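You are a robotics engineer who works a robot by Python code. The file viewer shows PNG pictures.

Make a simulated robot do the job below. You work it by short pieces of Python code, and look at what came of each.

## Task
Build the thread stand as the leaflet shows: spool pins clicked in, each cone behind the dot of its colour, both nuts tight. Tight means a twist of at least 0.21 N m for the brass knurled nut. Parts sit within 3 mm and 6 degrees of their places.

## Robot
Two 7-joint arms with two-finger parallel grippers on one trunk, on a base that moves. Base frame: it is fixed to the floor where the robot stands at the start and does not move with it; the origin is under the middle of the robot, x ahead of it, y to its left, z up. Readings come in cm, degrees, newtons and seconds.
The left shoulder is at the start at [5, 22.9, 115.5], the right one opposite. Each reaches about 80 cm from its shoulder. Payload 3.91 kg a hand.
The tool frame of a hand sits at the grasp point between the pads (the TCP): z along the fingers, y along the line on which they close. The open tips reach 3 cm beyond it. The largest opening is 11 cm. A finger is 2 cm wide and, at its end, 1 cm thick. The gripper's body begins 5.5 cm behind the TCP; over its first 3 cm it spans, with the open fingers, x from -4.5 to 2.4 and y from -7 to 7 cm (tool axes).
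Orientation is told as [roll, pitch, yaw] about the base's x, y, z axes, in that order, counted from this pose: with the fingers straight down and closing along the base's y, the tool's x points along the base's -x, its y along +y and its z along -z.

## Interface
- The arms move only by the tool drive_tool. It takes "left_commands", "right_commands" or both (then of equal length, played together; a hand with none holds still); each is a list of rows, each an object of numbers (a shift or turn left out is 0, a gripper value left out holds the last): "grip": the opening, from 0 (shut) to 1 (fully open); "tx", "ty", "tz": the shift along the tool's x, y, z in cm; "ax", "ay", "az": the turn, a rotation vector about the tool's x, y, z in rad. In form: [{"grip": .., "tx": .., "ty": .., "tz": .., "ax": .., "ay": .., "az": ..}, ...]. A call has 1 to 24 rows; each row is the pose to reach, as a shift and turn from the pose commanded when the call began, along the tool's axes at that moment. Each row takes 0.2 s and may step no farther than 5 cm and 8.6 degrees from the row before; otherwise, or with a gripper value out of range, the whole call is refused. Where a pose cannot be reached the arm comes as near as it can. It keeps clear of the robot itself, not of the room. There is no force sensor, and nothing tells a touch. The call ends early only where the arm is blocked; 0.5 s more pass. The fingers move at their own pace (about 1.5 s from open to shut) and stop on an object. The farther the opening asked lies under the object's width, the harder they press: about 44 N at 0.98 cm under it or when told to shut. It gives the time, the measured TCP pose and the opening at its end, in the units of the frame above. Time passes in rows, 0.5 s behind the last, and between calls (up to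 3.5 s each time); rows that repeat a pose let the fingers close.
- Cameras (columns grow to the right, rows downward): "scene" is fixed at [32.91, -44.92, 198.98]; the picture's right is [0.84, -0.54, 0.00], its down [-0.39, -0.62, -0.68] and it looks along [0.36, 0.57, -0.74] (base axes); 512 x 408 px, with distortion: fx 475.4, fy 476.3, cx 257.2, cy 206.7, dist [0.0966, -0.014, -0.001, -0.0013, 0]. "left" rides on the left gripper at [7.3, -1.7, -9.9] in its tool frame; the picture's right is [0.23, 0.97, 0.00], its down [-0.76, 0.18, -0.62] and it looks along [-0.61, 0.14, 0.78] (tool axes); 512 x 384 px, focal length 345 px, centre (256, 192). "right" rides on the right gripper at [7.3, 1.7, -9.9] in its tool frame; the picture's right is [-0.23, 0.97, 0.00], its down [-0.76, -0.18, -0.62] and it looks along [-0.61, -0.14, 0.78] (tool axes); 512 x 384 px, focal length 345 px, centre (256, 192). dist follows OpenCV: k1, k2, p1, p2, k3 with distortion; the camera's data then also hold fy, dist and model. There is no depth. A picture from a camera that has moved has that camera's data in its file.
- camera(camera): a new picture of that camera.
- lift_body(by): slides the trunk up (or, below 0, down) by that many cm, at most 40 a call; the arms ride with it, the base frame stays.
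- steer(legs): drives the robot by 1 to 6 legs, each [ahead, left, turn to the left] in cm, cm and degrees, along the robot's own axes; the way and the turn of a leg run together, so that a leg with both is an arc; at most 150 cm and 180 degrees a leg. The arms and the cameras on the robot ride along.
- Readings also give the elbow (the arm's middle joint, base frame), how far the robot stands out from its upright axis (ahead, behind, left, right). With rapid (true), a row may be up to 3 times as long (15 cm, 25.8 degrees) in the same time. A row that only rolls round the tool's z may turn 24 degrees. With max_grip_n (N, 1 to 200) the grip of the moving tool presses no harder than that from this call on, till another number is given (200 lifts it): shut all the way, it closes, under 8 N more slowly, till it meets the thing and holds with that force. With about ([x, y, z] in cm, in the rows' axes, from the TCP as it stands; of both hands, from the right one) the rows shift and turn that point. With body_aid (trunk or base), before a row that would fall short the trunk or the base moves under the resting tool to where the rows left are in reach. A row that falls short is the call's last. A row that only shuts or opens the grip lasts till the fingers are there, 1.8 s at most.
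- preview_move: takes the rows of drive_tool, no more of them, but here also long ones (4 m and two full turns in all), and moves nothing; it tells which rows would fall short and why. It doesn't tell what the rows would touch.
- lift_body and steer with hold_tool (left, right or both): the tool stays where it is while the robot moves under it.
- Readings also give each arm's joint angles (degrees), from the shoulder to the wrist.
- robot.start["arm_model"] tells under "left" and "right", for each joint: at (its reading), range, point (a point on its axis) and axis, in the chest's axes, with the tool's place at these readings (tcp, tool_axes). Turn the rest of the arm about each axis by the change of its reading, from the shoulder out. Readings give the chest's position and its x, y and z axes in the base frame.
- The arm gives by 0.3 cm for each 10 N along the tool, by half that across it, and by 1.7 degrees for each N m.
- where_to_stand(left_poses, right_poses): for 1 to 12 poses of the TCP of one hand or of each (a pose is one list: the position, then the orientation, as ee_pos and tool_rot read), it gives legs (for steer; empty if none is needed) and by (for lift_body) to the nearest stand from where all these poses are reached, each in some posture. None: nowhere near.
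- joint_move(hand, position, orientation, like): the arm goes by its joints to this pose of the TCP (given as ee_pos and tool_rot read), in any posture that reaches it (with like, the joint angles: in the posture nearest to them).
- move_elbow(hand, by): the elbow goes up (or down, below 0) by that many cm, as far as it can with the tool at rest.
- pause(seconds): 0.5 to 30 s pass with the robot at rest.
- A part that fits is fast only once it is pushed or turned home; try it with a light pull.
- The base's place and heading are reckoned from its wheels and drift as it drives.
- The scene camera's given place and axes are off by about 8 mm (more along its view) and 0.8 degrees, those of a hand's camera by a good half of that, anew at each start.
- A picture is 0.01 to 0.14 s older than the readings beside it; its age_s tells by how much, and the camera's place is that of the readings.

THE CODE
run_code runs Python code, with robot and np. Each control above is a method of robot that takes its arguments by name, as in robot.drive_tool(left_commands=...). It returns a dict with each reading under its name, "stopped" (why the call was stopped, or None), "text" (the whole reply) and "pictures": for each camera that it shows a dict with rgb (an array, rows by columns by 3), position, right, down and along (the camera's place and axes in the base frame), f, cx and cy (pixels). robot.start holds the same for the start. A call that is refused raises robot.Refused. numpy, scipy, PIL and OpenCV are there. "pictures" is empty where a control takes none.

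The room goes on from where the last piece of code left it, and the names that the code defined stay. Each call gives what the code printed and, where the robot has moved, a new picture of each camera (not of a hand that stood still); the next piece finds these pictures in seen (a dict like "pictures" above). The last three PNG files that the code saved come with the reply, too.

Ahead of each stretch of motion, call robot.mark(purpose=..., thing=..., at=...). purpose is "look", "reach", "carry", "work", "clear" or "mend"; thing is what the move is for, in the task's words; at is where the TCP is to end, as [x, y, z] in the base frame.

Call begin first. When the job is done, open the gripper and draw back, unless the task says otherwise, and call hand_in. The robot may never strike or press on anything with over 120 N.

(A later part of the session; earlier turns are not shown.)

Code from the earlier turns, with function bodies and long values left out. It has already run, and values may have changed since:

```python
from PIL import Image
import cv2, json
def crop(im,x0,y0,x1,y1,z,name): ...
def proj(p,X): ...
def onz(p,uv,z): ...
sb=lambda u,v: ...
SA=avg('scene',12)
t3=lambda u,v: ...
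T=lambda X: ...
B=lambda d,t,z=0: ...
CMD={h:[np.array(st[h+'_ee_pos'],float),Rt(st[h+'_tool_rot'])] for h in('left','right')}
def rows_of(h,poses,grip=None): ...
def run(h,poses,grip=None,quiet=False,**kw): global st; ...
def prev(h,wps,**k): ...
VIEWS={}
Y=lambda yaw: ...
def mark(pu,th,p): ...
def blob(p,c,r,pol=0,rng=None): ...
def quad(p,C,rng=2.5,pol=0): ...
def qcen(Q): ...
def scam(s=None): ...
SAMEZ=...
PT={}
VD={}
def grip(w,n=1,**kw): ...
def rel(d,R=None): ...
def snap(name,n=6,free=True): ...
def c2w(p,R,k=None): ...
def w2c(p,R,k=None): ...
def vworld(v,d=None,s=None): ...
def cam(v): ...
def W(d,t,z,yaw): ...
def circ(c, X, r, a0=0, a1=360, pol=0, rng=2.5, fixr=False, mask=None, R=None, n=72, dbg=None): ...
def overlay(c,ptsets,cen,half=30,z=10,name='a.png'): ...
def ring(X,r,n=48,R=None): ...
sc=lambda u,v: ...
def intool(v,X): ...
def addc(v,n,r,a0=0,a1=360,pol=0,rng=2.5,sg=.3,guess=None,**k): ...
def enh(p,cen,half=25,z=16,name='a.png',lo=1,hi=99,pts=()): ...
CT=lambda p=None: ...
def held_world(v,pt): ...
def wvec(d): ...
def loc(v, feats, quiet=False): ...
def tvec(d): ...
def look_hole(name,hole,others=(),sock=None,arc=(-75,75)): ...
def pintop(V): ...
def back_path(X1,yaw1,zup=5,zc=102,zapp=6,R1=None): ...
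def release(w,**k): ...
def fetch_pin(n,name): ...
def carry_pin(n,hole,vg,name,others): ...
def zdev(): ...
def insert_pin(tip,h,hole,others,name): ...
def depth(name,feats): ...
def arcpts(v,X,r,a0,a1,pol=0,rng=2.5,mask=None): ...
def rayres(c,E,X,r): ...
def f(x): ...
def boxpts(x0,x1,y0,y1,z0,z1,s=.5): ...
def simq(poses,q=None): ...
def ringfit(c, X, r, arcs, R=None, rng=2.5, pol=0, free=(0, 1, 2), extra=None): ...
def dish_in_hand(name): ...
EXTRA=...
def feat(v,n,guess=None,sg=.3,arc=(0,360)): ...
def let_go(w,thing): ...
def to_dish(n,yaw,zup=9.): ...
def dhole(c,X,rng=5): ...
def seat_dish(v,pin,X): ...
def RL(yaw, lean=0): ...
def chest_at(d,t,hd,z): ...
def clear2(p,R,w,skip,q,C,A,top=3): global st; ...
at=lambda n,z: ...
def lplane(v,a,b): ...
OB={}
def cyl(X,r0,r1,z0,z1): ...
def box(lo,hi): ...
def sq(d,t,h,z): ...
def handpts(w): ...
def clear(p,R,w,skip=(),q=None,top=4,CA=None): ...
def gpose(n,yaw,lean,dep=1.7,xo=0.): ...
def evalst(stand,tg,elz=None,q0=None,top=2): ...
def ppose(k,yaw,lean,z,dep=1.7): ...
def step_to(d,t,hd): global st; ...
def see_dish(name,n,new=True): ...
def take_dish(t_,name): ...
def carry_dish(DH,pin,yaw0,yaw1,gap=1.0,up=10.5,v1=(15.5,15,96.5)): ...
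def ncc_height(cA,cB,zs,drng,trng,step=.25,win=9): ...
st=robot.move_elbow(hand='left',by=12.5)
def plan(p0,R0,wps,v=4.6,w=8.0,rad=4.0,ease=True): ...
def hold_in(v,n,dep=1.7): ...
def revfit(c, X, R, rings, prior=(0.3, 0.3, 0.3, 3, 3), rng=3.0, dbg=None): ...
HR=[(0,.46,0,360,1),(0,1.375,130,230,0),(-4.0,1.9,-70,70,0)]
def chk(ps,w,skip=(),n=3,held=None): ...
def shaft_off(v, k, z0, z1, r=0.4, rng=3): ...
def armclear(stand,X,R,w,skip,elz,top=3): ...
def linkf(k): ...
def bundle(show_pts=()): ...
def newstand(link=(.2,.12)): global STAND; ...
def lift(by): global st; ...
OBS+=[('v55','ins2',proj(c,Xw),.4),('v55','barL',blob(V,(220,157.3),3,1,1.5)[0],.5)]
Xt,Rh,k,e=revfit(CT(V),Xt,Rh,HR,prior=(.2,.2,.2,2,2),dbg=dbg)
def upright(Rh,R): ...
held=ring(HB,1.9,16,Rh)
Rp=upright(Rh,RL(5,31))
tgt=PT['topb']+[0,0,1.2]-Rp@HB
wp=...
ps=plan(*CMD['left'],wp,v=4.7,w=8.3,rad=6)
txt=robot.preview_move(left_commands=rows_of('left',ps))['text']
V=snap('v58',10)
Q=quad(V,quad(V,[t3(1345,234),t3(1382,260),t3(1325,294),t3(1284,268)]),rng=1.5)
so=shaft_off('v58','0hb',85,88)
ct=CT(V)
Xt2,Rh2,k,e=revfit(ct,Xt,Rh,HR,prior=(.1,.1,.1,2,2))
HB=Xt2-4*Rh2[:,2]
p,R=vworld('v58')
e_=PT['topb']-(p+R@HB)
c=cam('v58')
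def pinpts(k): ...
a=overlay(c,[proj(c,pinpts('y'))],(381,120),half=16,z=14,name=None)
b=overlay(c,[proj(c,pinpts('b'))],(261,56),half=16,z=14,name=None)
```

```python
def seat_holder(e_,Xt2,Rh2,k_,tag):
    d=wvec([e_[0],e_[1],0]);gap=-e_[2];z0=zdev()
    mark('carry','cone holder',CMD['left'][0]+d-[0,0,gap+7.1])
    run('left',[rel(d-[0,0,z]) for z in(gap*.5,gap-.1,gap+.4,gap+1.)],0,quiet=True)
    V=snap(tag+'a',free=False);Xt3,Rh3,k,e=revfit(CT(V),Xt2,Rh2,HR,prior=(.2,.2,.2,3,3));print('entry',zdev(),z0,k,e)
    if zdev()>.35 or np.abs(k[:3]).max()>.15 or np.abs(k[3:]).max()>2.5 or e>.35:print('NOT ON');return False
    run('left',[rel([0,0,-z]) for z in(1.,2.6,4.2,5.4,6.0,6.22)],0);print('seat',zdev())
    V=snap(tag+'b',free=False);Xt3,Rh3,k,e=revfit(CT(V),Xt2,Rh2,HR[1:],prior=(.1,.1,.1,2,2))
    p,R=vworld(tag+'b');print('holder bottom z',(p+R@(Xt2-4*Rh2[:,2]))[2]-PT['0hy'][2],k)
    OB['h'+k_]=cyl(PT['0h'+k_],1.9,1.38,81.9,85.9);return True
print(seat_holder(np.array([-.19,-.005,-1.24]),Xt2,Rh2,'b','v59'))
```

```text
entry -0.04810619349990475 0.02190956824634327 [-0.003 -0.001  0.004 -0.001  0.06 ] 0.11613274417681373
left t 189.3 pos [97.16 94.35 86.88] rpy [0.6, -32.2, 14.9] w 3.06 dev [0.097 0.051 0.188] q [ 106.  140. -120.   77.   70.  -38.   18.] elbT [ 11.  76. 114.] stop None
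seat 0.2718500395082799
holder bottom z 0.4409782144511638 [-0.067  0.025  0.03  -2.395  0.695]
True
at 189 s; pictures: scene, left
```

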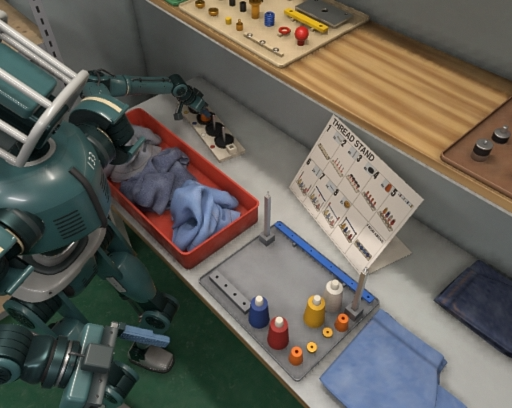

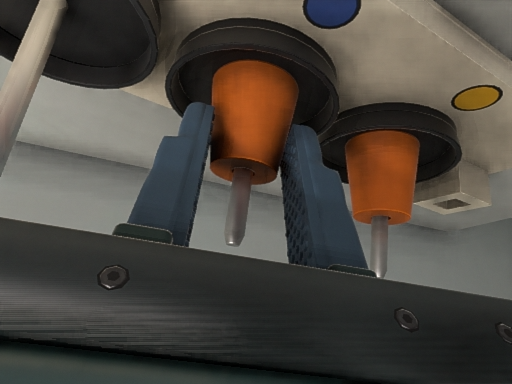

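```python
p,R=c2w(*CMD['left'])
wp=[w2c(p+[0,0,7],R),w2c(B(36,50,99),RL(-10,15)),w2c(B(19,27,99),RL(-35,3)),W(6.4,3.2,98,-50)]
ps=plan(*CMD['left'],wp,v=4.9,w=8.3,rad=6);Q=chk(ps,4.2,['hb','pinb'],n=5)
txt=robot.preview_move(left_commands=rows_of('left',ps))['text'];assert 'every row' in txt,txt
let_go(4.6,'cone holder')
mark('reach','cone holder',at('ins4',85.7));run('left',ps,[4.6]*3+[4.1]*(len(ps)-3))
step_to(-21.2,21.7,-65)
V=snap('v60');crop(V['rgb'],0,0,512,290,3,'a.png');c=cam('v60');print([(n,proj(c,PT[n]).round(0)) for n in('ins4','ins3','s_nut1','s_nut2','Yt')])
```

```text
22 rows; end q [ 87.  28. -94.  94.  87. -85.  82.] maxj4 140 min room [((2.5, 'fing', 'pinw'), 2), ((2.8, 'fing', 'cloth'), 12), ((2.8, 'fing', 'cloth'), 13), ((2.8, 'fing', 'cloth'), 14), ((2.8, 'fing', 'pdb'), 0)]
left t 194.6 pos [67.63 15.35 98.11] rpy [0.2, 0.0, -39.8] w 4.07 dev [-0.293 -0.029 -0.146] q [ 82.  27. -87.  94.  83. -90.  81.] elbT [ 25.  27. 117.] stop None
base [-21.281  21.372   0.   ] -65.07193286445073 None
left t 196.5 pos [71.3  -4.86 97.95] rpy [0.2, -0.1, -39.8] w 4.07 dev [0. 0. 0.] q [ 82.  27. -87.  94.  82. -90.  81.] elbT [ 24.   7. 118.] stop None
[('ins4', array([252.,  55.])), ('ins3', array([339., 212.])), ('s_nut1', array([278., 102.])), ('s_nut2', array([316., 155.])), ('Yt', array([420., 203.]))]
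at 196 s; pictures: scene, right, left, a.png
```

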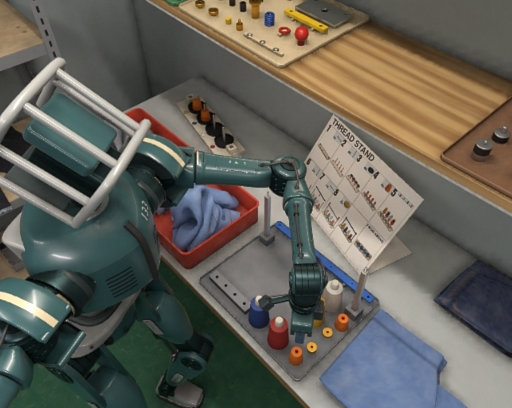

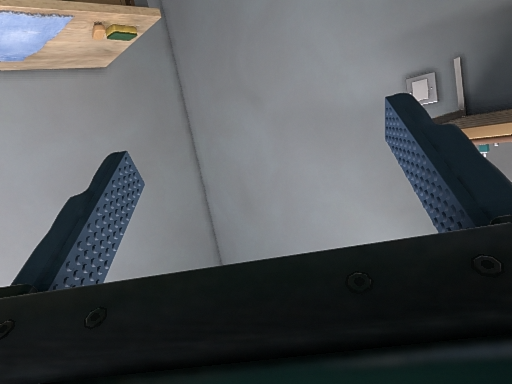

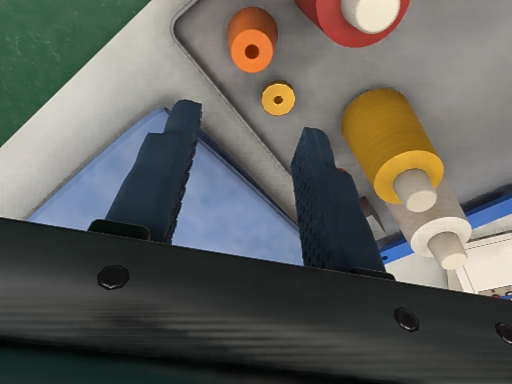

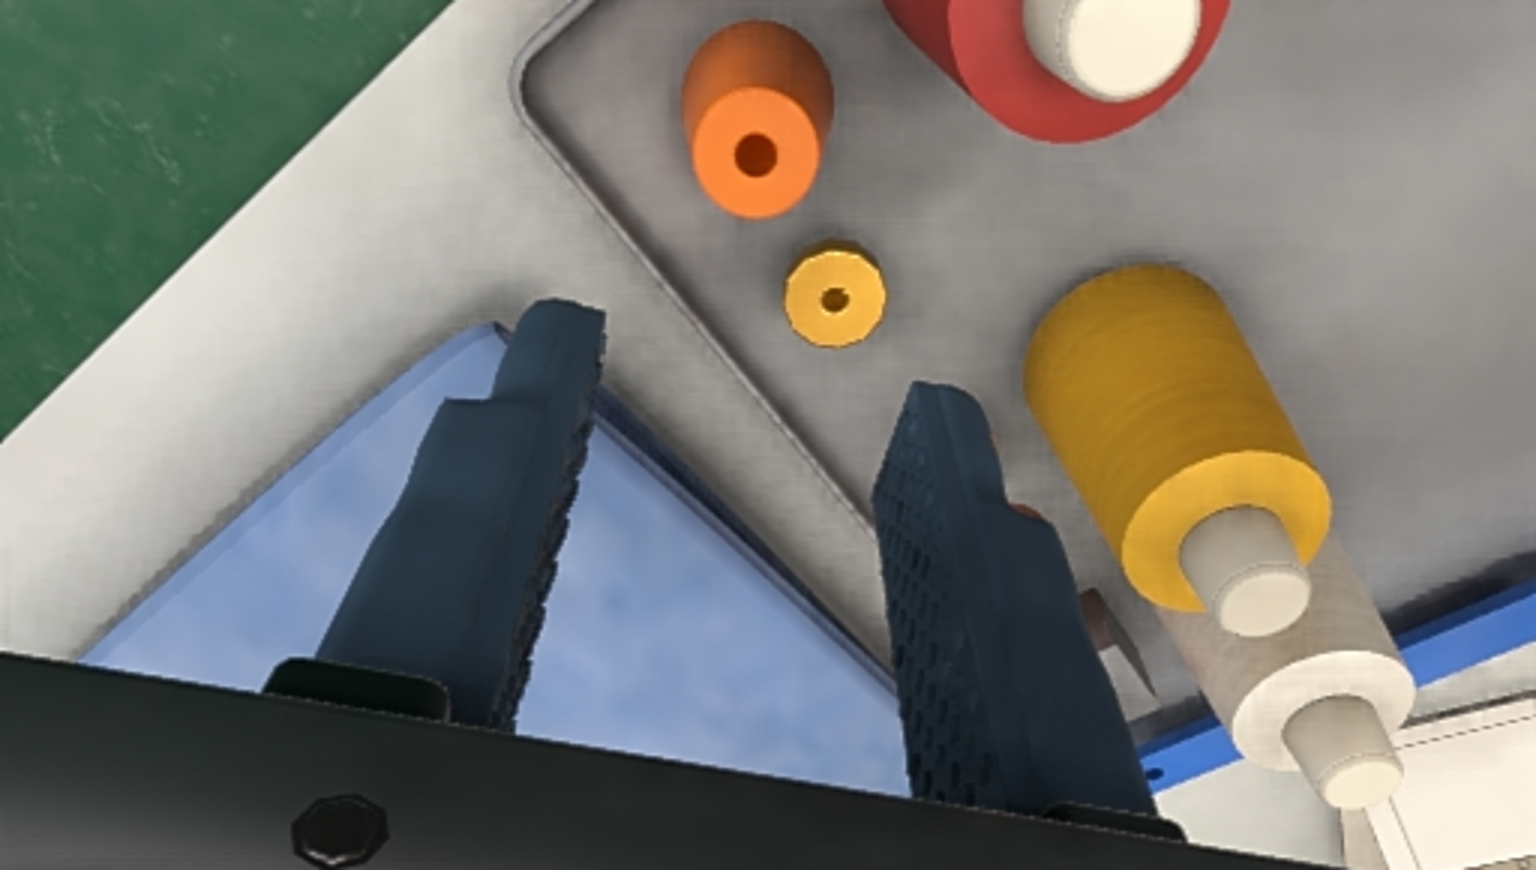

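```python
V=VIEWS['v60'];c=cam('v60')
addc('v60','ins4',.46,pol=1,rng=3,guess=t3(756,154));OBS.append(('S','ins4',np.array(sb(534,857)),.4));SAMEZ[1].append('ins4')
PT['nut1']=PT['s_nut1'].copy();addc('v60','nut1',.33,pol=1,rng=2,guess=t3(834,299));OBS.append(('S','nut1',np.array(sb(609,834)),.4))
PT['nut2']=PT['s_nut2'].copy();OBS.append(('S','nut2',np.array(sb(689,761)),.4));SAMEZ.append(['nut1','nut2'])
addc('v60','Yt',.88,rng=3,guess=t3(1261,602),sg=.6)
PT['Wt']=PT['s_white'].copy();addc('v60','Wt',.88,rng=2,guess=t3(1361,782),sg=.6);OBS.append(('S','Wt',np.array(sb(726,514)),.6))
PT['Rt']=PT['s_red'].copy();addc('v60','Rt',.88,60,300,rng=3,guess=t3(1132,35),sg=.8);OBS.append(('S','Rt',sc(742,742),.6))
for g in SAMEZ:
    if 'Yt' in g:g+=['Wt','Rt']
PT['barR']=PT['s_barR'].copy();OBS+=[('v60','barR',blob(V,t3(1155,774),2.2,1,1.5)[0],.5),('S','barR',np.array(sb(892,584)),.4)];SAMEZ[2].append('barR')
EXTRA.append((['barL','barR','b1','b4'],lambda a,b,c,d:(a+b-c-d)[:2]/.02))
bundle(['ins4','ins3','nut1','nut2','Yt','Wt','Rt','barR'])
for n,k_ in[('red','Rt'),('yellow','Yt'),('white','Wt')]:OB[n]=cyl(PT[k_],3.0,2.25,80.3,89.2);OB[n+'_t']=cyl(PT[k_],1.1,1.0,80,91.55)
for n in('nut1','nut2'):OB[n]=cyl(PT[n],1.35,1.35,80,81.7)
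for n in('ins3','ins4'):OB[n]=cyl(PT[n],1.9,1.38,80.35,84.4)
X,R=gpose('ins4',-50,0,1.7)
ps=plan(*CMD['left'],[w2c(X+[0,0,7],R),(*w2c(X+[0,0,3.2],R),.7)],v=3.5);chk(ps+[w2c(X,R)],4.1,['ins4'],n=3)
```

```text
ins4 T [  6.205 -17.264  84.4  ] r 0.462 res 0.04 n 72
nut1 T [ 11.024 -18.303  81.8  ] r 0.345 res 0.07 n 72
Yt T [ 17.903 -12.866  91.473] r 0.882 res 0.13 n 72
Wt T [ 24.914 -12.955  91.5  ] r 0.898 res 0.13 n 65
Rt T [  6.156 -10.663  91.6  ] r 0.993 res 0.14 n 45
chi2 242 nobs 192 m [-0.146  0.325  0.177  0.13  -0.384 -0.427] big [('v58', 'topy', array([2.5, 0.8]))]
stand [ 0.052 -0.018 -0.001 -0.004] G [ 0.047  0.029 -0.009 -0.006  0.034 -0.015]
ins4 [  6.314 -17.368  84.383] [0.096 0.09  0.064]
ins3 [ 22.186 -19.306  84.382] [0.101 0.1   0.064]
nut1 [ 11.142 -18.419  81.766] [0.139 0.087 0.255]
nut2 [ 17.317 -18.531  81.766] [0.177 0.154 0.255]
Yt [ 17.969 -12.979  91.508] [0.09  0.076 0.083]
Wt [ 25.011 -13.079  91.509] [0.13  0.083 0.084]
Rt [  6.306 -10.741  91.509] [0.092 0.087 0.084]
barR [ 33.495 -19.254  82.366] [0.111 0.084 0.07 ]
7 rows; end q [ 71.  24. -93.  86.  73. -78.  79.] maxj4 93 min room [((1.4, 'fing', 'red'), 6), ((1.7, 'fing', 'red'), 4), ((1.7, 'fing', 'red'), 5)]
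at 196 s; pictures: none, as the robot has not moved
```

```python
def take_holder(n,tag,dep=1.7,w=4.1,skip=()):
    V=snap(tag+'a');p,R=vworld(tag+'a');dbg=[]
    Xt,Rh,k,e=revfit(CT(V),R.T@(PT[n]-p),R.T,HR,prior=(.2,.2,.2,.3,.3),rng=4,dbg=dbg);t_=Xt-dep*Rh[:,2]-[0,0,3.];print('to go',t_,k,e)
    assert e<.25 and np.abs(t_[:2]).max()<.5
    lat=tvec([t_[0],t_[1],0]);ax_=tvec([0,0,t_[2]])
    run('left',[rel(lat+ax_*f) for f in(.3,.68,.93,1)],w,quiet=True)
    grip(0,max_grip_n=20)
    V=snap(tag+'b',free=False);dbg=[];Xt,Rh,k,e=revfit(CT(V),Xt-t_,Rh,HR,prior=(.2,.2,.2,1,1),dbg=dbg);print(Xt,k,e)
    overlay(CT(V),dbg,(250,128),half=75,z=4);OB.pop(n);return Xt,Rh
run('left',ps,4.1)
Xt,Rh=take_holder('ins4','v61');HB=Xt-4*Rh[:,2];held=ring(HB,1.9,16,Rh)
p,R=vworld('v61b');Rp=upright(Rh,RL(-13,0));tgt=PT['topr']+[0,0,1.2]-Rp@HB
wp=[w2c(p+[0,0,14],R),w2c(B(14,0,100.5),Y(-45)),w2c(B(20,20,100.5),Y(-35)),w2c(B(35,42,100),Y(-20)),w2c(tgt+[0,0,3.6],Rp),w2c(tgt,Rp)]
ps=plan(*CMD['left'],wp,v=4.95,w=8.3,rad=7);low=(ps[-1][0]-[0,0,8.4],ps[-1][1]);Q=chk(ps,3.1,n=7,held=held)
print(robot.preview_move(left_commands=rows_of('left',ps[1::2]+[ps[-1],low]))['text'])
```

```text
left t 198.0 pos [70.99 -4.75 88.86] rpy [0.2, -0.1, -39.8] w 4.07 dev [-0.168 -0.002 -0.05 ] q [ 73.  26. -91.  89.  74. -82.  80.] elbT [ 23.   7. 113.] stop None
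to go [ 0.01  -0.022  3.234] [ 0.095 -0.1    0.006 -0.112 -0.257] 0.07952837560617945
left t 200.1 pos [71.23 -4.94 85.86] rpy [0.2, -0.1, -39.9] w 2.98 dev [ 0.092 -0.182  0.184] q [ 71.  24. -93.  86.  73. -78.  79.] elbT [ 23.   6. 112.] stop None
[ 0.087 -0.017  1.359] [ 0.081 -0.019  0.059  0.116 -0.387] 0.12941704370451126
24 rows; end q [  94.  125. -105.   48.   97.  -80.  -25.] maxj4 142 min room [((1.8, 'fing', 'red'), 0), ((1.9, 'held', 'pinr'), 23), ((2.1, 'held', 'cloth'), 12), ((2.4, 'fing', 'red'), 1), ((2.4, 'held', 'pinr'), 22), ((2.6, 'held', 'cloth'), 13), ((2.6, 'held', 'red_t'), 3)]
left hand would fall short: row 5, 6, 7, 8 (row 5: joint 4 at its end (1 is at the shoulder); short by 2.5 cm and 1.0 degrees; another posture of the arm reaches the last pose; with body_aid the robot looks for a place from which the rows are in reach)
at 200 s; pictures: scene, left, a.png
```

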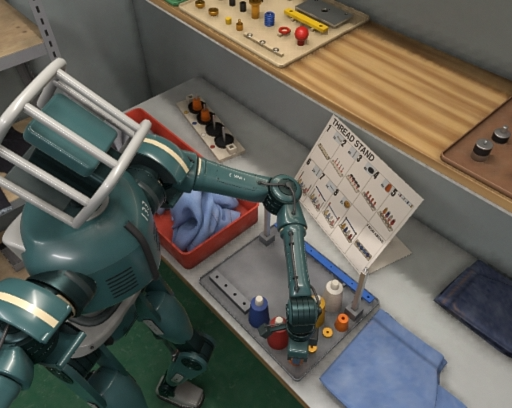

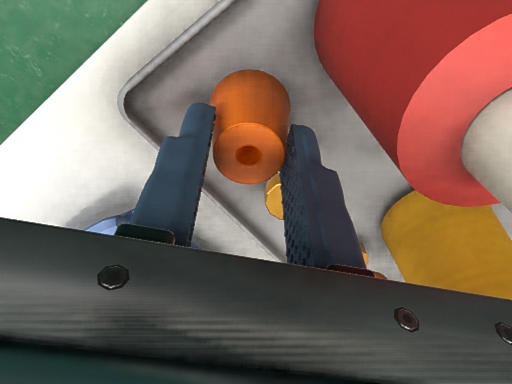

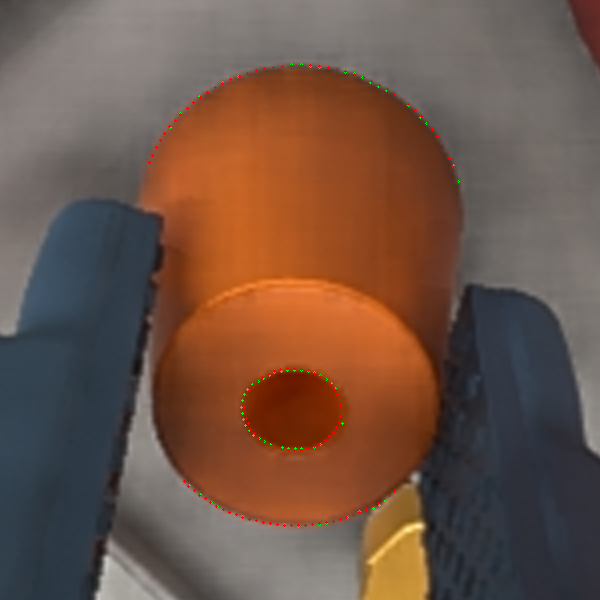

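```python
def leaflet(P,Tt):
    a=np.array([49.,27.5,80.]);b=np.array([39.5,-12.5,80.]);c=np.array([64.3,24.8,107.]);e1=(b-a)/np.linalg.norm(b-a);e2=c-a-((c-a)@e1)*e1;L2=np.linalg.norm(e2);e2/=L2;n=np.cross(e1,e2)
    q=Tt-a;u=np.clip(q@e1,-1,42.5);v=np.clip(q@e2,0,L2);return np.linalg.norm(q-u[:,None]*e1-v[:,None]*e2,axis=1)
OB['leaflet']=leaflet
wp=[w2c(p+[0,0,13.5],R),w2c(B(22,-5,100),Y(-42)),w2c(B(36,9,99.5),Y(-32)),w2c(B(43,38,98.5),Y(-20)),w2c(tgt+[0,0,3.],Rp),w2c(tgt,Rp)]
ps=plan(*CMD['left'],wp,v=4.95,w=8.3,rad=6);low=(ps[-1][0]-[0,0,8.4],ps[-1][1]);Q=chk(ps,3.1,n=8,held=held)
print(robot.preview_move(left_commands=rows_of('left',ps[1::2]+[ps[-1],low]))['text'])
```

```text
25 rows; end q [  92.  124. -106.   48.   99.  -79.  -25.] maxj4 114 min room [((1.7, 'fing', 'red'), 0), ((1.9, 'held', 'pinr'), 24), ((2.3, 'fing', 'red'), 1), ((2.4, 'held', 'pinr'), 23), ((3.0, 'held', 'yellow_t'), 5), ((3.1, 'held', 'red'), 2), ((3.2, 'held', 'red_t'), 3), ((3.8, 'held', 'pinr'), 22)]
every row is in reach
at 200 s; pictures: scene
```

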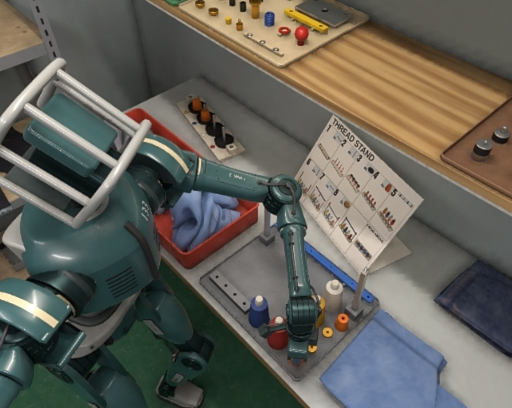

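```python
def fit24(ps): return ps[:-2]+ps[-1:] if len(ps)==25 else ps
mark('carry','cone holder',wp[-1][0]);run('left',fit24(ps),0)
V=snap('v62',10);crop(V['rgb'],0,0,512,290,3,'a.png');c=cam('v62');print([(n,proj(c,PT[n]).round(0)) for n in('topr','topw','0sock','0dr','0dw')])
```

```text
left t 205.3 pos [97.89 79.   95.45] rpy [-0.1, 0.4, -3.0] w 2.98 dev [ 0.052  0.109 -0.086] q [  90.  124. -108.   48.  102.  -78.  -25.] elbT [ 19.  52. 121.] stop None
[('topr', array([248.,  99.])), ('topw', array([395., 133.])), ('0sock', array([154.,  41.])), ('0dr', array([269., -33.])), ('0dw', array([396.,   3.]))]
at 205 s; pictures: scene, left, a.png
```

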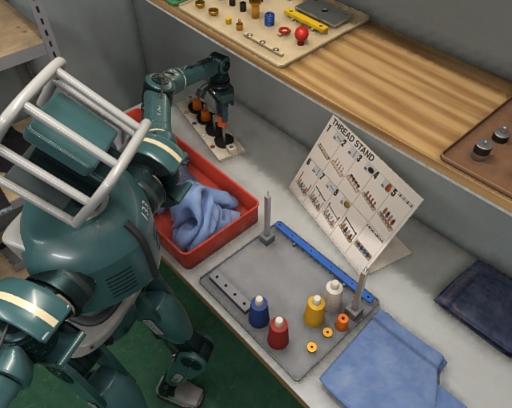

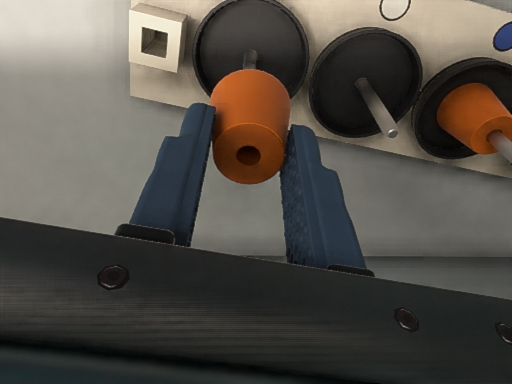

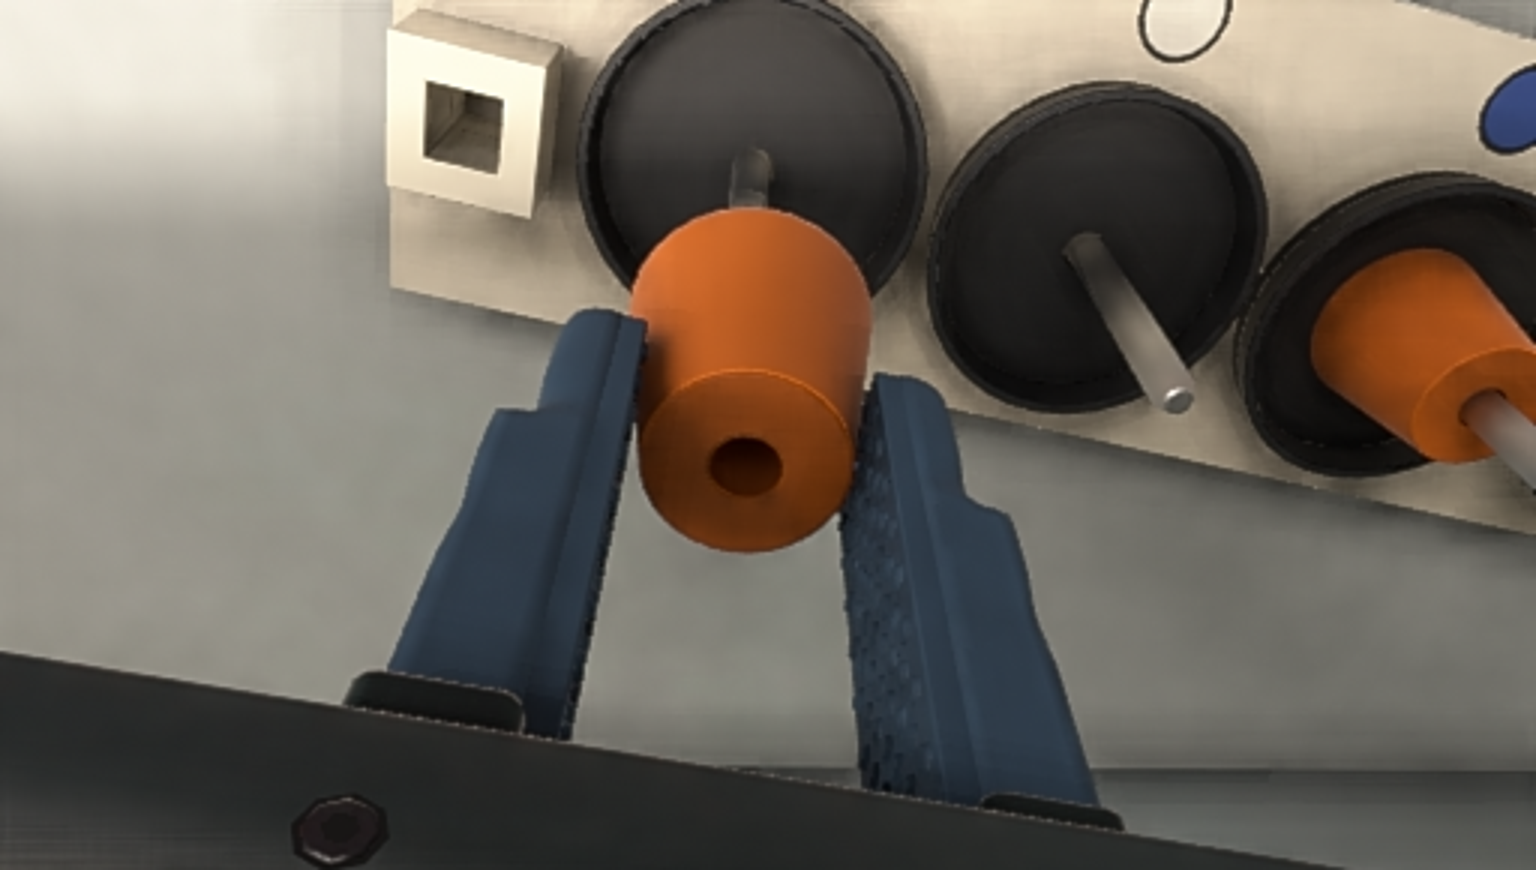

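```python
feat('v62','0sock');addc('v62','0dw',.93,80,280,pol=1,rng=3,fixr=True);bundle()
c=cam('v62');X_,r,e,n=circ(c,onz(c,(392.3,133.3),PT['topw'][2]),.23,rng=1.5);print('white top off',X_-PT['topw'],r)
so=shaft_off('v62','0hr',82.3,84);print(so)
ct=CT(V);Xt2,Rh2,k,e=revfit(ct,Xt,Rh,HR,prior=(.1,.1,.1,2,2));print(k,e);HB=Xt2-4*Rh2[:,2]
p,R=vworld('v62');print('axis in world',R@Rh2[:,2]);e_=PT['topr']-(p+R@HB);print('err world',e_,VD['v62'],PT['topr']-PT['0hr'])
```

```text
0sock [46.196 54.498 83.698]
0dw T [44.454 69.07  81.517] r 0.930 res 0.07 n 48
chi2 249 nobs 194 m [-0.147  0.325  0.178  0.128 -0.381 -0.422] big [('v58', 'topy', array([2.5, 0.7]))]
stand [ 0.034 -0.029  0.005  0.049] G [ 0.025  0.094 -0.017  0.017  0.05  -0.035]
white top off [-0.002 -0.04   0.   ] 0.22170606051136596
(np.float64(-0.00025267230179685813), np.float64(0.4033241466235958), array([-0.116,  0.993, -0.   ]))
[-0.019  0.017  0.018  0.178  0.755] 0.1391285373307249
axis in world [0.013 0.004 1.   ]
err world [ 0.146 -0.137 -1.199] [ 0.002 -0.027  0.017 -0.032  0.004  0.077] [-0.012  0.005  7.435]
at 205 s; pictures: none, as the robot has not moved
```

```python
print(seat_holder(e_+[-.02,0,0],Xt2,Rh2,'r','v63'))
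OB['postR']=box((26.8,-20.05,70),(28.3,-18.5,103));OB['blockR']=box((25.7,-21.2,70),(29.5,-17.4,83.3))
Sc=dict(scam(),rgb=SA['rgb']);print('blockR corners',[T(onz(Sc,(320+u/11,255+v/11),83.2)) for u,v in((282,580),(385,668),(478,598))])
C,A=np.array(st['chest position']),np.array(st['chest axes']).T;stand=(*T(C)[:2],-65.07,C[2]);res=[]
for yaw in range(10,70,5):
    for lean in(25,30,35,40,45):
        for dep in(1.3,1.6):
            X,R=gpose('ins3',yaw,lean,dep);c_=clear(X,R,3.9,['ins3','floor'],None,3)
            if c_[0][0]>.8:
                c_,q,e=armclear(stand,X,R,3.9,['ins3'],113);res.append((c_[0][0],yaw,lean,dep,c_,q,e))
for r in sorted(res,key=lambda r:-r[0])[:10]:print('  ',r[1:])
```

```text
entry 0.06938864674701506 -0.0698271681596907 [-0.004  0.     0.005  0.022  0.   ] 0.12696354509807034
left t 208.0 pos [97.98 78.68 87.34] rpy [-0.1, 0.2, -2.9] w 2.98 dev [ 0.016 -0.074  0.223] q [ 108.  120. -126.   39.  100.  -71.  -29.] elbT [ 21.  50. 116.] stop None
seat 0.23938596853443528
holder bottom z 0.5432866478797251 [-0.022 -0.032 -0.014  0.086 -0.59 ]
True
blockR corners [array([ 25.714, -17.416,  83.2  ]), array([ 25.697, -20.693,  83.2  ]), array([ 28.91 , -21.021,  83.2  ])]
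   (30, 45, 1.3, [(1.5, 'fing', 'blockR'), (1.5, 'fing', 'yellow'), (1.8, 'fing', 'nut2')], array([  75.,    1., -117.,   40.,   71.,  -95.,  141.]), np.float64(0.0))
   (25, 40, 1.3, [(1.4, 'fing', 'yellow'), (1.6, 'fing', 'blockR'), (1.7, 'body', 'yellow_t')], array([  75.,    9., -109.,   52.,   64.,  -94.,  140.]), np.float64(0.0))
   (25, 45, 1.3, [(1.4, 'fing', 'yellow'), (1.7, 'fing', 'blockR'), (1.9, 'body', 'yellow')], array([  75.,    5., -115.,   47.,   66.,  -95.,  140.]), np.float64(0.0))
   (30, 40, 1.3, [(1.4, 'fing', 'blockR'), (1.5, 'fing', 'yellow'), (1.8, 'fing', 'nut2')], array([  75.,    6., -110.,   46.,   68.,  -95.,  141.]), np.float64(0.0))
   (30, 40, 1.6, [(1.4, 'fing', 'blockR'), (1.4, 'fing', 'yellow'), (1.6, 'fing', 'nut2')], array([  75.,    6., -111.,   45.,   69.,  -94.,  141.]), np.float64(0.0))
   (30, 45, 1.6, [(1.4, 'fing', 'blockR'), (1.5, 'fing', 'nut2'), (1.5, 'fing', 'yellow')], array([  75.,    1., -119.,   39.,   73.,  -94.,  141.]), np.float64(0.0))
   (25, 40, 1.6, [(1.3, 'fing', 'yellow'), (1.6, 'body', 'yellow'), (1.6, 'fing', 'blockR')], array([  75.,    8., -110.,   51.,   65.,  -94.,  140.]), np.float64(0.0))
   (25, 45, 1.6, [(1.3, 'fing', 'yellow'), (1.6, 'fing', 'blockR'), (1.7, 'body', 'yellow')], array([  75.,    4., -116.,   46.,   67.,  -94.,  141.]), np.float64(0.0))
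   (30, 35, 1.3, [(1.3, 'fing', 'blockR'), (1.5, 'fing', 'yellow'), (1.7, 'body', 'yellow_t')], array([  75.,   11., -105.,   51.,   66.,  -94.,  141.]), np.float64(0.0))
   (30, 35, 1.6, [(1.3, 'fing', 'blockR'), (1.4, 'fing', 'yellow'), (1.7, 'body', 'yellow_t')], array([  75.,   10., -106.,   50.,   67.,  -93.,  141.]), np.float64(0.0))
at 208 s; pictures: scene, left
```

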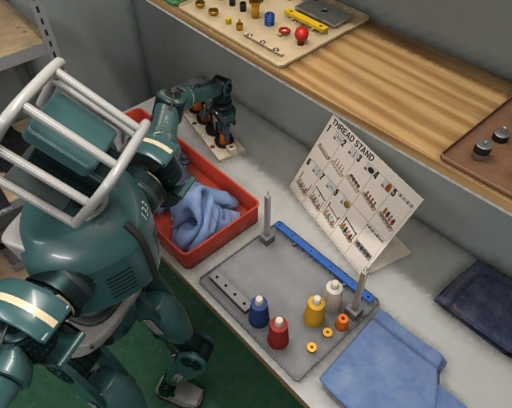

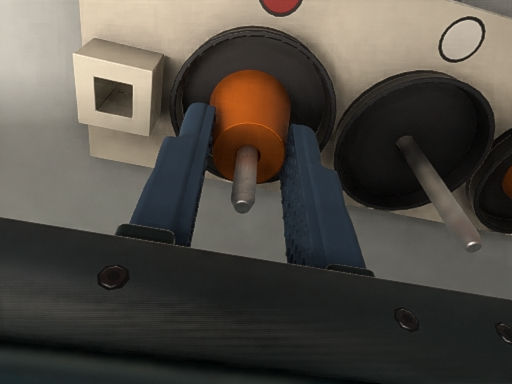

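```python
OB['jeans']=box((2,-65,70),(38,-24,83.5))
X,R=gpose('ins3',30,35,1.5);hv=X-R@[0,0,2.2]+[0,0,2.2]
p,R0_=c2w(*CMD['left'])
wp=[w2c(p+[0,0,7.5],R0_),w2c(B(42,36,97),RL(-8,0)),w2c(B(36,9,98.5),RL(0,5)),w2c(B(21,-12,99),RL(18,20)),(*w2c(hv+B(-1.5,-1.2,5)-B(0,0),R),.9),(*w2c(hv,R),.6)]
ps=plan(*CMD['left'],wp,v=4.95,w=8.3,rad=6);Q=chk(ps+[w2c((X+hv)/2+[0,0,.3],R),w2c(X,R)],3.9,['ins3','hr','pinr'],n=9);print(max(q[6] for q in Q),len(ps))
print(robot.preview_move(left_commands=rows_of('left',ps[1::2]+[ps[-1],w2c(X,R)]))['text'])
```

```text
26 rows; end q [  74.   10. -103.   50.   64.  -94.  141.] maxj4 114 min room [((0.8, 'fing', 'jeans'), 25), ((1.7, 'fing', 'yellow'), 24), ((2.0, 'fing', 'yellow'), 23), ((2.1, 'fing', 'yellow'), 22), ((2.2, 'fing', 'yellow_t'), 18), ((2.5, 'fing', 'yellow'), 21), ((2.6, 'cam', 'postL'), 10), ((2.9, 'fing', 'yellow_t'), 19), ((3.0, 'fing', 'yellow'), 20)]
143.28961963437433 24
every row is in reach
at 208 s; pictures: scene
```

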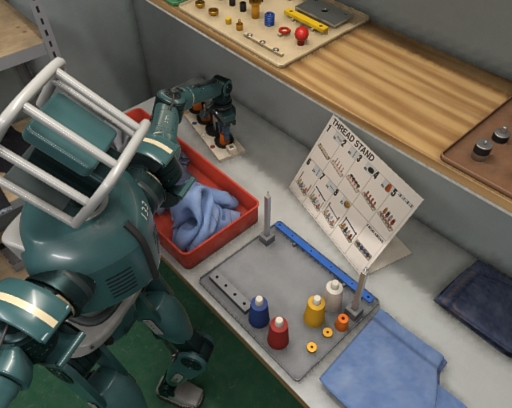

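```python
c=cam('v60');print('jeans edge',[T(onz(c,t3(*a),82.)) for a in((497,325),(600,415),(885,690))])
h2=hv+B(-1.2,-1.5,6.5)-B(0,0)
wp=[w2c(p+[0,0,7.5],R0_),w2c(B(42,36,98),RL(-8,0)),w2c(B(36,9,100),RL(0,3)),w2c(B(21,-12,100),RL(18,20)),w2c(h2,R)]
ps=plan(*CMD['left'],wp,v=4.95,w=8.3,rad=6);Q=chk(ps,3.9,['hr','pinr'],n=5)
txt=robot.preview_move(left_commands=rows_of('left',ps))['text'];assert 'every row' in txt,txt
let_go(4.6,'cone holder')
mark('reach','cone holder',w2c(X,R)[0]);run('left',ps,[4.6]*3+[3.9]*(len(ps)-3))
V=snap('v64');crop(V['rgb'],0,0,512,290,3,'a.png');c=cam('v64');print([(n,proj(c,PT[n]).round(0)) for n in('ins3','nut2','Yt','Wt','barR')])
```

```text
jeans edge [array([  6.255, -25.998,  82.   ]), array([  9.929, -25.647,  82.   ]), array([ 24.063, -25.078,  82.   ])]
22 rows; end q [  83.   10.  -98.   56.   67. -106.  140.] maxj4 114 min room [((3.4, 'fing', 'yellow_t'), 18), ((3.6, 'fing', 'pdr'), 0), ((3.6, 'fing', 'yellow_t'), 19), ((3.9, 'body', 'postR'), 17), ((4.2, 'cam', 'postL'), 10)]
left t 213.7 pos [83.98 -7.7  96.09] rpy [-0.1, -35.2, 40.3] w 3.84 dev [ 0.023 -0.207  0.206] q [  83.   10.  -97.   56.   67. -106.  140.] elbT [ 17.   1. 117.] stop None
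[('ins3', array([277.,  19.])), ('nut2', array([360., -61.])), ('Yt', array([397., 153.])), ('Wt', array([300., 174.])), ('barR', array([188.,  67.]))]
at 214 s; pictures: scene, left, a.png
```

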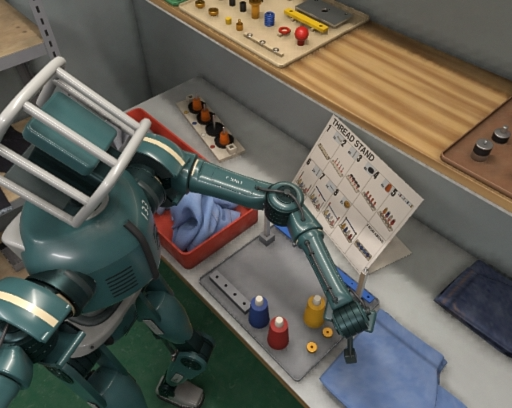

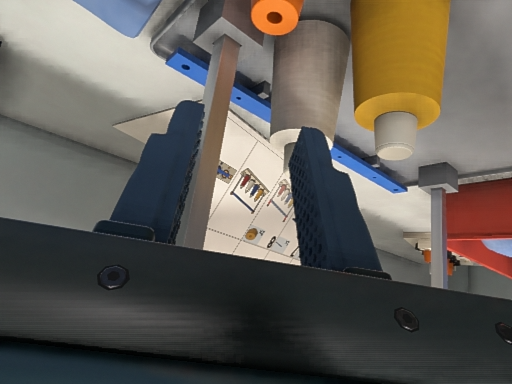

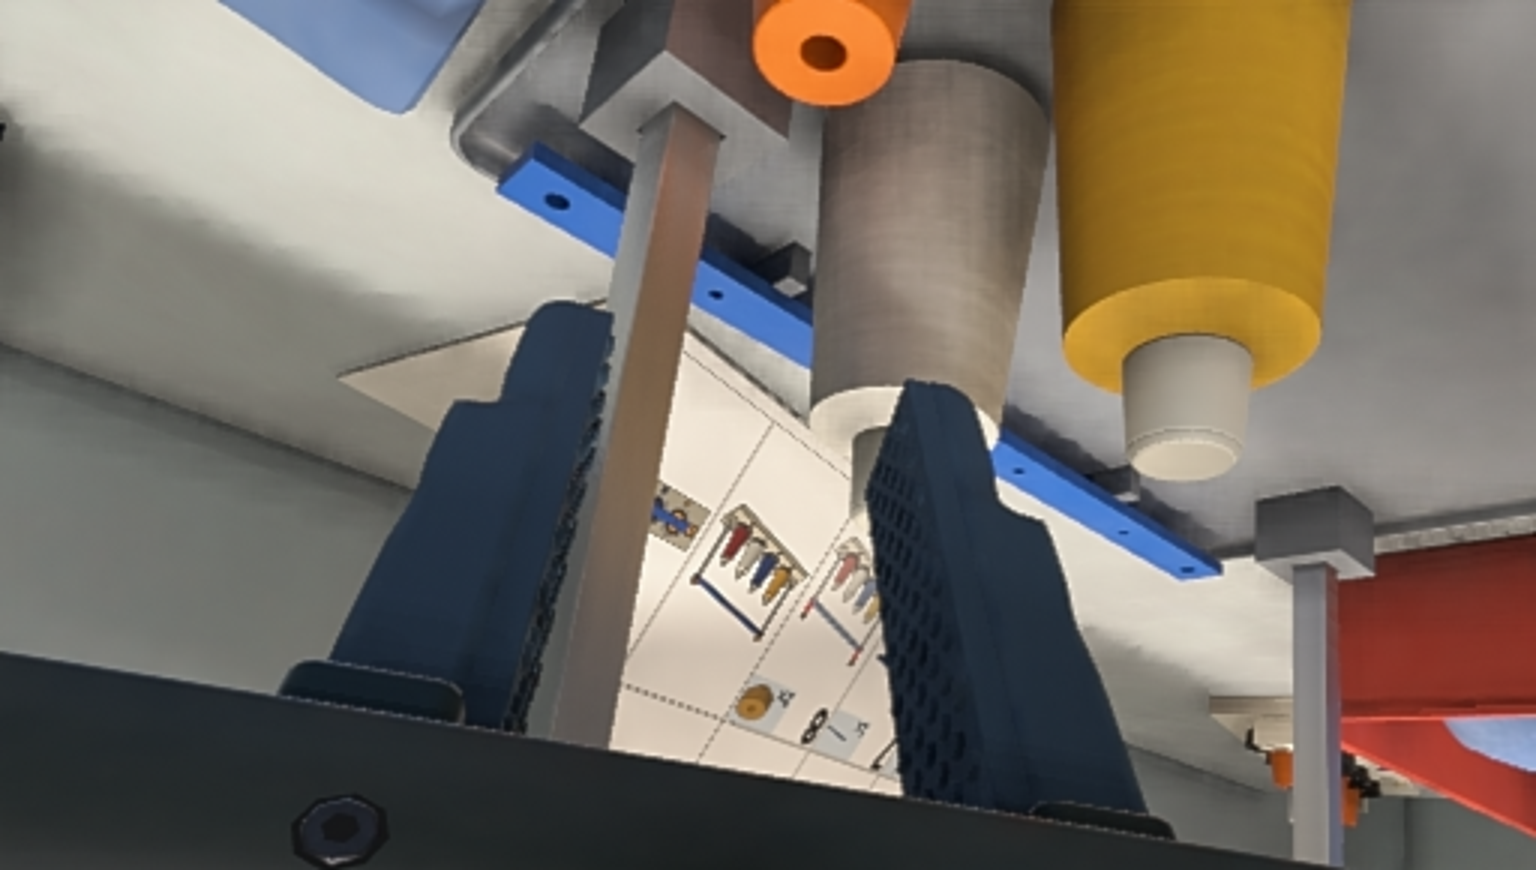

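```python
V=VIEWS['v64'];addc('v64','ins3',.46,pol=1,rng=3,guess=t3(823,52));addc('v64','Yt',.88,100,260,rng=2,guess=t3(1187,459),sg=.7)
for n,uv,r in[('barR',t3(557,201),3.4),('b4',t3(716,294),2),('b2',t3(1019,470),1.6),('barL',t3(1187,569),1.6)]:OBS.append(('v64',n,blob(V,uv,r,1,1.5)[0],.4))
bundle(['ins3','Yt','barR']);c=cam('v64')
print('blockR',[T(onz(c,t3(*a),83.2)) for a in((579,124),(667,49),(788,140))],[T(onz(c,t3(*a),83.2)) for a in((638,132),(675,101),(725,137))])
OB['jeans']=box((2,-65,70),(38,-24.8,83.2));OB['ins3']=cyl(PT['ins3'],1.9,1.38,80.35,84.4)
X,R=gpose('ins3',30,35,1.5);hv=X-R@[0,0,3.2]
ps=plan(*CMD['left'],[w2c(hv+B(-.3,-.8,2.5)-B(0,0),R),(*w2c(hv,R),.7)],v=2.8,rad=2);chk(ps+[w2c(X,R)],3.9,n=7)
```

```text
ins3 T [ 22.246 -19.428  84.385] r 0.453 res 0.07 n 72
Yt T [ 18.156 -12.923  91.509] r 0.870 res 0.07 n 72
chi2 264 nobs 200 m [-0.142  0.322  0.172  0.12  -0.397 -0.431] big [('v58', 'topy', array([2.6, 0.8]))]
stand [-0.008  0.01   0.007  0.038] G [ 0.024  0.038  0.079 -0.04   0.002 -0.036]
ins3 [ 22.167 -19.329  84.365] [0.085 0.064 0.058]
Yt [ 17.991 -12.965  91.527] [0.078 0.06  0.063]
barR [ 33.532 -19.245  82.356] [0.095 0.063 0.062]
blockR [array([ 29.205, -20.927,  83.2  ]), array([ 25.624, -20.877,  83.2  ]), array([ 25.667, -17.314,  83.2  ])] [array([ 28.294, -19.824,  83.2  ]), array([ 26.747, -19.844,  83.2  ]), array([ 26.768, -18.349,  83.2  ])]
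7 rows; end q [  73.   10. -101.   50.   62.  -95.  140.] maxj4 55 min room [((0.4, 'fing', 'ins3'), 6), ((1.6, 'fing', 'ins3'), 5), ((1.8, 'fing', 'ins3'), 4), ((2.3, 'fing', 'ins3'), 3), ((2.8, 'fing', 'yellow'), 2), ((3.3, 'fing', 'yellow'), 1), ((4.6, 'fing', 'yellow'), 0)]
at 214 s; pictures: none, as the robot has not moved
```

```python
run('left',ps,3.9)
Xt,Rh=take_holder('ins3','v65',dep=1.5,w=3.9);HB=Xt-4*Rh[:,2];held=ring(HB,1.9,16,Rh)
p,R=vworld('v65b');Rp=upright(Rh,RL(15,35));tgt=PT['topw']+[0,0,1.2]-Rp@HB
wp=[w2c(p+B(-1.2,-1.5,6)-B(0,0),R),w2c(p+B(-1.5,-1.5,14)-B(0,0),RL(25,30)),w2c(B(24,-6,101),RL(15,18)),w2c(B(38,8,102),RL(5,8)),w2c(B(44,40,100),RL(10,22)),w2c(tgt+[0,0,3.],Rp),w2c(tgt,Rp)]
ps=plan(*CMD['left'],wp,v=4.95,w=8.3,rad=6);low=(ps[-1][0]-[0,0,8.4],ps[-1][1]);Q=chk(ps,3.1,n=8,held=held);chk([ps[-1],low],3.1,['pinw','pdw'])
print(robot.preview_move(left_commands=rows_of('left',ps[1::2]+[ps[-1],low]))['text'])
```

```text
left t 215.2 pos [84.5  -6.37 87.97] rpy [0.0, -35.0, 40.2] w 3.84 dev [ 0.029 -0.189  0.078] q [ 74.   9. -98.  51.  62. -99. 141.] elbT [ 17.   1. 113.] stop None
to go [-0.061  0.064  3.199] [ 0.031 -0.062 -0.085  0.026  0.135] 0.12184183626148176
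left t 217.3 pos [85.9  -4.86 85.28] rpy [0.0, -35.0, 40.1] w 3.02 dev [ 0.032  0.052 -0.028] q [  73.   11. -101.   50.   63.  -95.  140.] elbT [ 17.   1. 112.] stop None
[-0.8    0.033  1.7  ] [ 0.062  0.038 -0.072 -0.017 -0.31 ] 0.19311869721388963
26 rows; end q [  92.  143. -111.   67.   94.  -37.    4.] maxj4 118 min room [((1.7, 'held', 'nut2'), 0), ((1.9, 'held', 'pinw'), 25), ((2.4, 'held', 'pinw'), 24), ((3.0, 'held', 'white_t'), 4), ((3.5, 'fing', 'yellow'), 1), ((3.6, 'fing', 'postR'), 3), ((3.7, 'held', 'white_t'), 5), ((3.8, 'held', 'pinw'), 23)]
2 rows; end q [  82.  126. -145.   57.  -12.   13.  141.] maxj4 67 min room [((1.8, 'fing', 'pdr'), 1), ((5.9, 'fing', 'pinr'), 0)]
every row is in reach
at 217 s; pictures: scene, left, a.png
```

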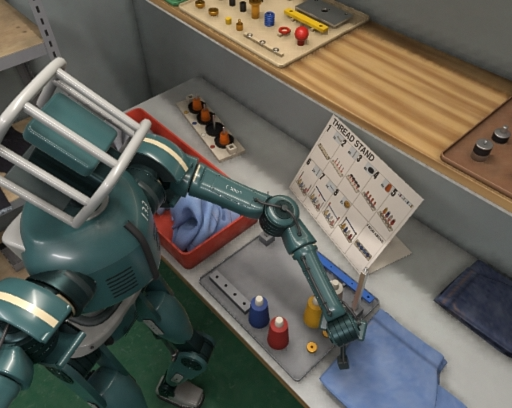

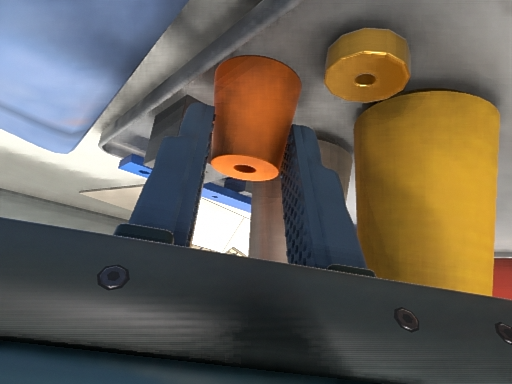

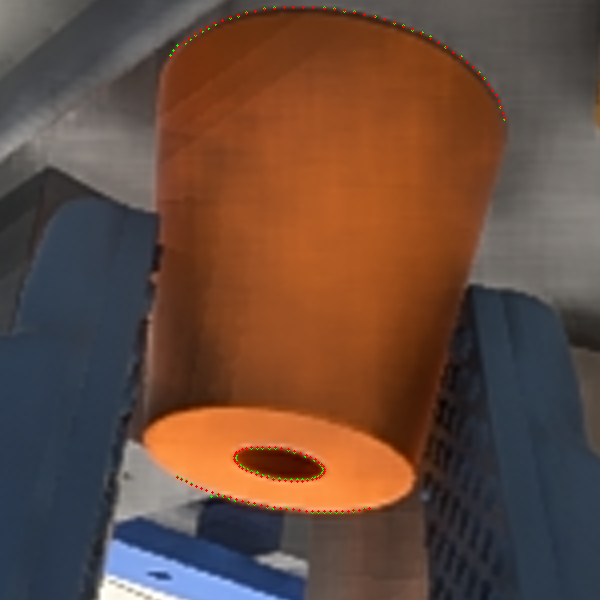

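```python
qe=Q[-1]
for yaw in(-8,-2,5,15,25):
    Rq=upright(Rh,RL(yaw,35));tq=PT['topw']+[0,0,1.2]-Rq@HB
    pp=plan(*ps[-1],[w2c(tq,Rq)],v=1,w=3)+[w2c(tq-[0,0,z],Rq) for z in np.linspace(0,8.4,9)]
    QQ=simq(pp,qe.copy());print(yaw,QQ[-9].round(0),QQ[-1].round(0),clear(tq-[0,0,8.4],Rq,4.6,['pinw','pdw','floor'],QQ[-1],3))
```

```text
-8 [ 103.  142. -102.   52.  107.  -52.  -42.] [ 117.  139. -109.   39.  106.  -49.  -52.] [(1.1, 'fing', 'pdr'), (1.3, 'fing', 'pdb'), (2.4, 'cam', 'bin')]
-2 [ 101.  144. -104.   57.  104.  -47.  -31.] [ 114.  141. -112.   45.  103.  -44.  -40.] [(1.1, 'fing', 'pdr'), (1.5, 'fing', 'pdb'), (2.5, 'fing', 'hr')]
5 [  97.  144. -107.   61.  101.  -42.  -17.] [ 111.  142. -115.   51.  100.  -38.  -26.] [(1.1, 'fing', 'pdr'), (1.7, 'fing', 'pdb'), (2.3, 'fing', 'hr')]
15 [  92.  143. -111.   67.   94.  -37.    4.] [ 105.  141. -121.   57.   93.  -31.   -2.] [(1.3, 'fing', 'pdr'), (1.9, 'fing', 'pdb'), (2.0, 'fing', 'hr')]
25 [  86.  141. -114.   70.   86.  -34.   26.] [  99.  138. -126.   61.   83.  -27.   25.] [(1.5, 'body', 'pinr'), (1.6, 'fing', 'pdr'), (1.9, 'fing', 'hr')]
at 217 s; pictures: none, as the robot has not moved
```

```python
import inspect
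print(HR, Xt, HB, st['left_gripper_width'])
p,R=vworld('v65b')
Rp=upright(Rh,RL(8,35));tgt=PT['topw']+[0,0,1.2]-Rp@HB
wp=[w2c(p+B(-1.2,-1.5,6)-B(0,0),R), w2c(p+B(-1.5,-1.5,14)-B(0,0),RL(25,30)), w2c(B(24,-6,101),RL(15,18)), w2c(B(38,8,102),RL(5,8)), w2c(B(44,40,100),RL(10,22)), w2c(tgt+[0,0,3],Rp), w2c(tgt,Rp)]
ps=plan(*CMD['left'],wp);Q=chk(ps,3.0,held=held);prev('left',wp);print(T(tgt),list(OB))
```

```text
[(0, 0.46, 0, 360, 1), (0, 1.375, 130, 230, 0), (-4.0, 1.9, -70, 70, 0)] [-0.8    0.033  1.7  ] [1.485 0.032 4.983] 3.02
28 rows; end q [  93.  143. -110.   63.  103.  -38.  -12.] maxj4 118 min room [((1.6, 'held', 'nut2'), 0), ((1.9, 'held', 'pinw'), 27), ((2.3, 'held', 'pinw'), 26)]
28 rows
every row is in reach
[47.634 67.706 95.08 ] ['postL', 'blockL', 'postR', 'blockR', 'blue', 'blue_t', 'red', 'red_t', 'yellow', 'yellow_t', 'white', 'white_t', 'nut1', 'nut2', 'bin', 'cloth', 'shelf', 'strip', 'rack', 'bar', 'floor', 'piny', 'pdy', 'pinb', 'pdb', 'pinw', 'pdw', 'pinr', 'pdr', 'hy', 'cloth2', 'hb', 'leaflet', 'hr', 'jeans']
at 217 s; pictures: scene
```

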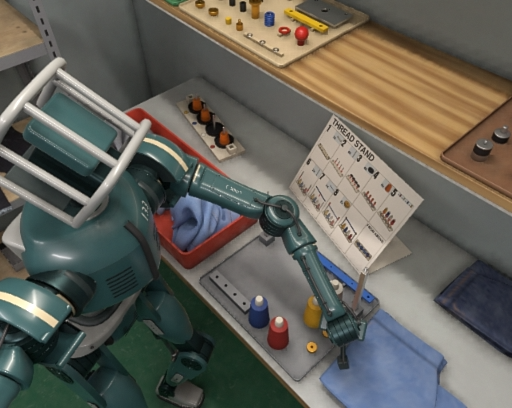

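```python
wp2=wp[:-2]+[w2c(tgt+[0,0,2.2],Rp),w2c(tgt,Rp)]
ps=plan(*CMD['left'],wp2,v=4.95,w=8.5);print(len(ps))
mark('carry','cone holder',ps[-1][0])
run('left',ps,0)
V=snap('v66',free=False);c=cam('v66')
dbg=[];Xt2,Rh2,k,e=revfit(CT(V),Xt,Rh,HR,prior=(.1,.1,.1,2,2),dbg=dbg);print(Xt2,k,e)
im=V['rgb'].copy()
for n in PT:
    if n.startswith(('0','top')):
        u=proj(c,PT[n])
        if 0<u[0]<512 and 0<u[1]<384 and (PT[n]-c['position'])@c['along']>0:print(n,u.round(1));cv2.circle(im,(int(round(u[0])),int(round(u[1]))),1,(0,255,0),-1)
Image.fromarray(im).resize((1024,768),Image.BICUBIC).save('a.png')
```

```text
26
left t 223.4 pos [96.94 86.15 95.03] rpy [0.0, -34.8, 18.2] w 3.0 dev [ 0.215 -0.144 -0.028] q [  98.  144. -107.   63.   95.  -42.  -10.] elbT [  9.  57. 118.] stop None
[-0.846  0.032  1.783] [-0.046 -0.002  0.083 -0.554  0.839] 0.10571183481728924
0hb [387.6  18.4]
0hy [460.   73.7]
0sockL [502.2 128.5]
topy [463.1 168.6]
topb [384.4 125.6]
topw [265.4  62.2]
at 223 s; pictures: scene, left, a.png
```

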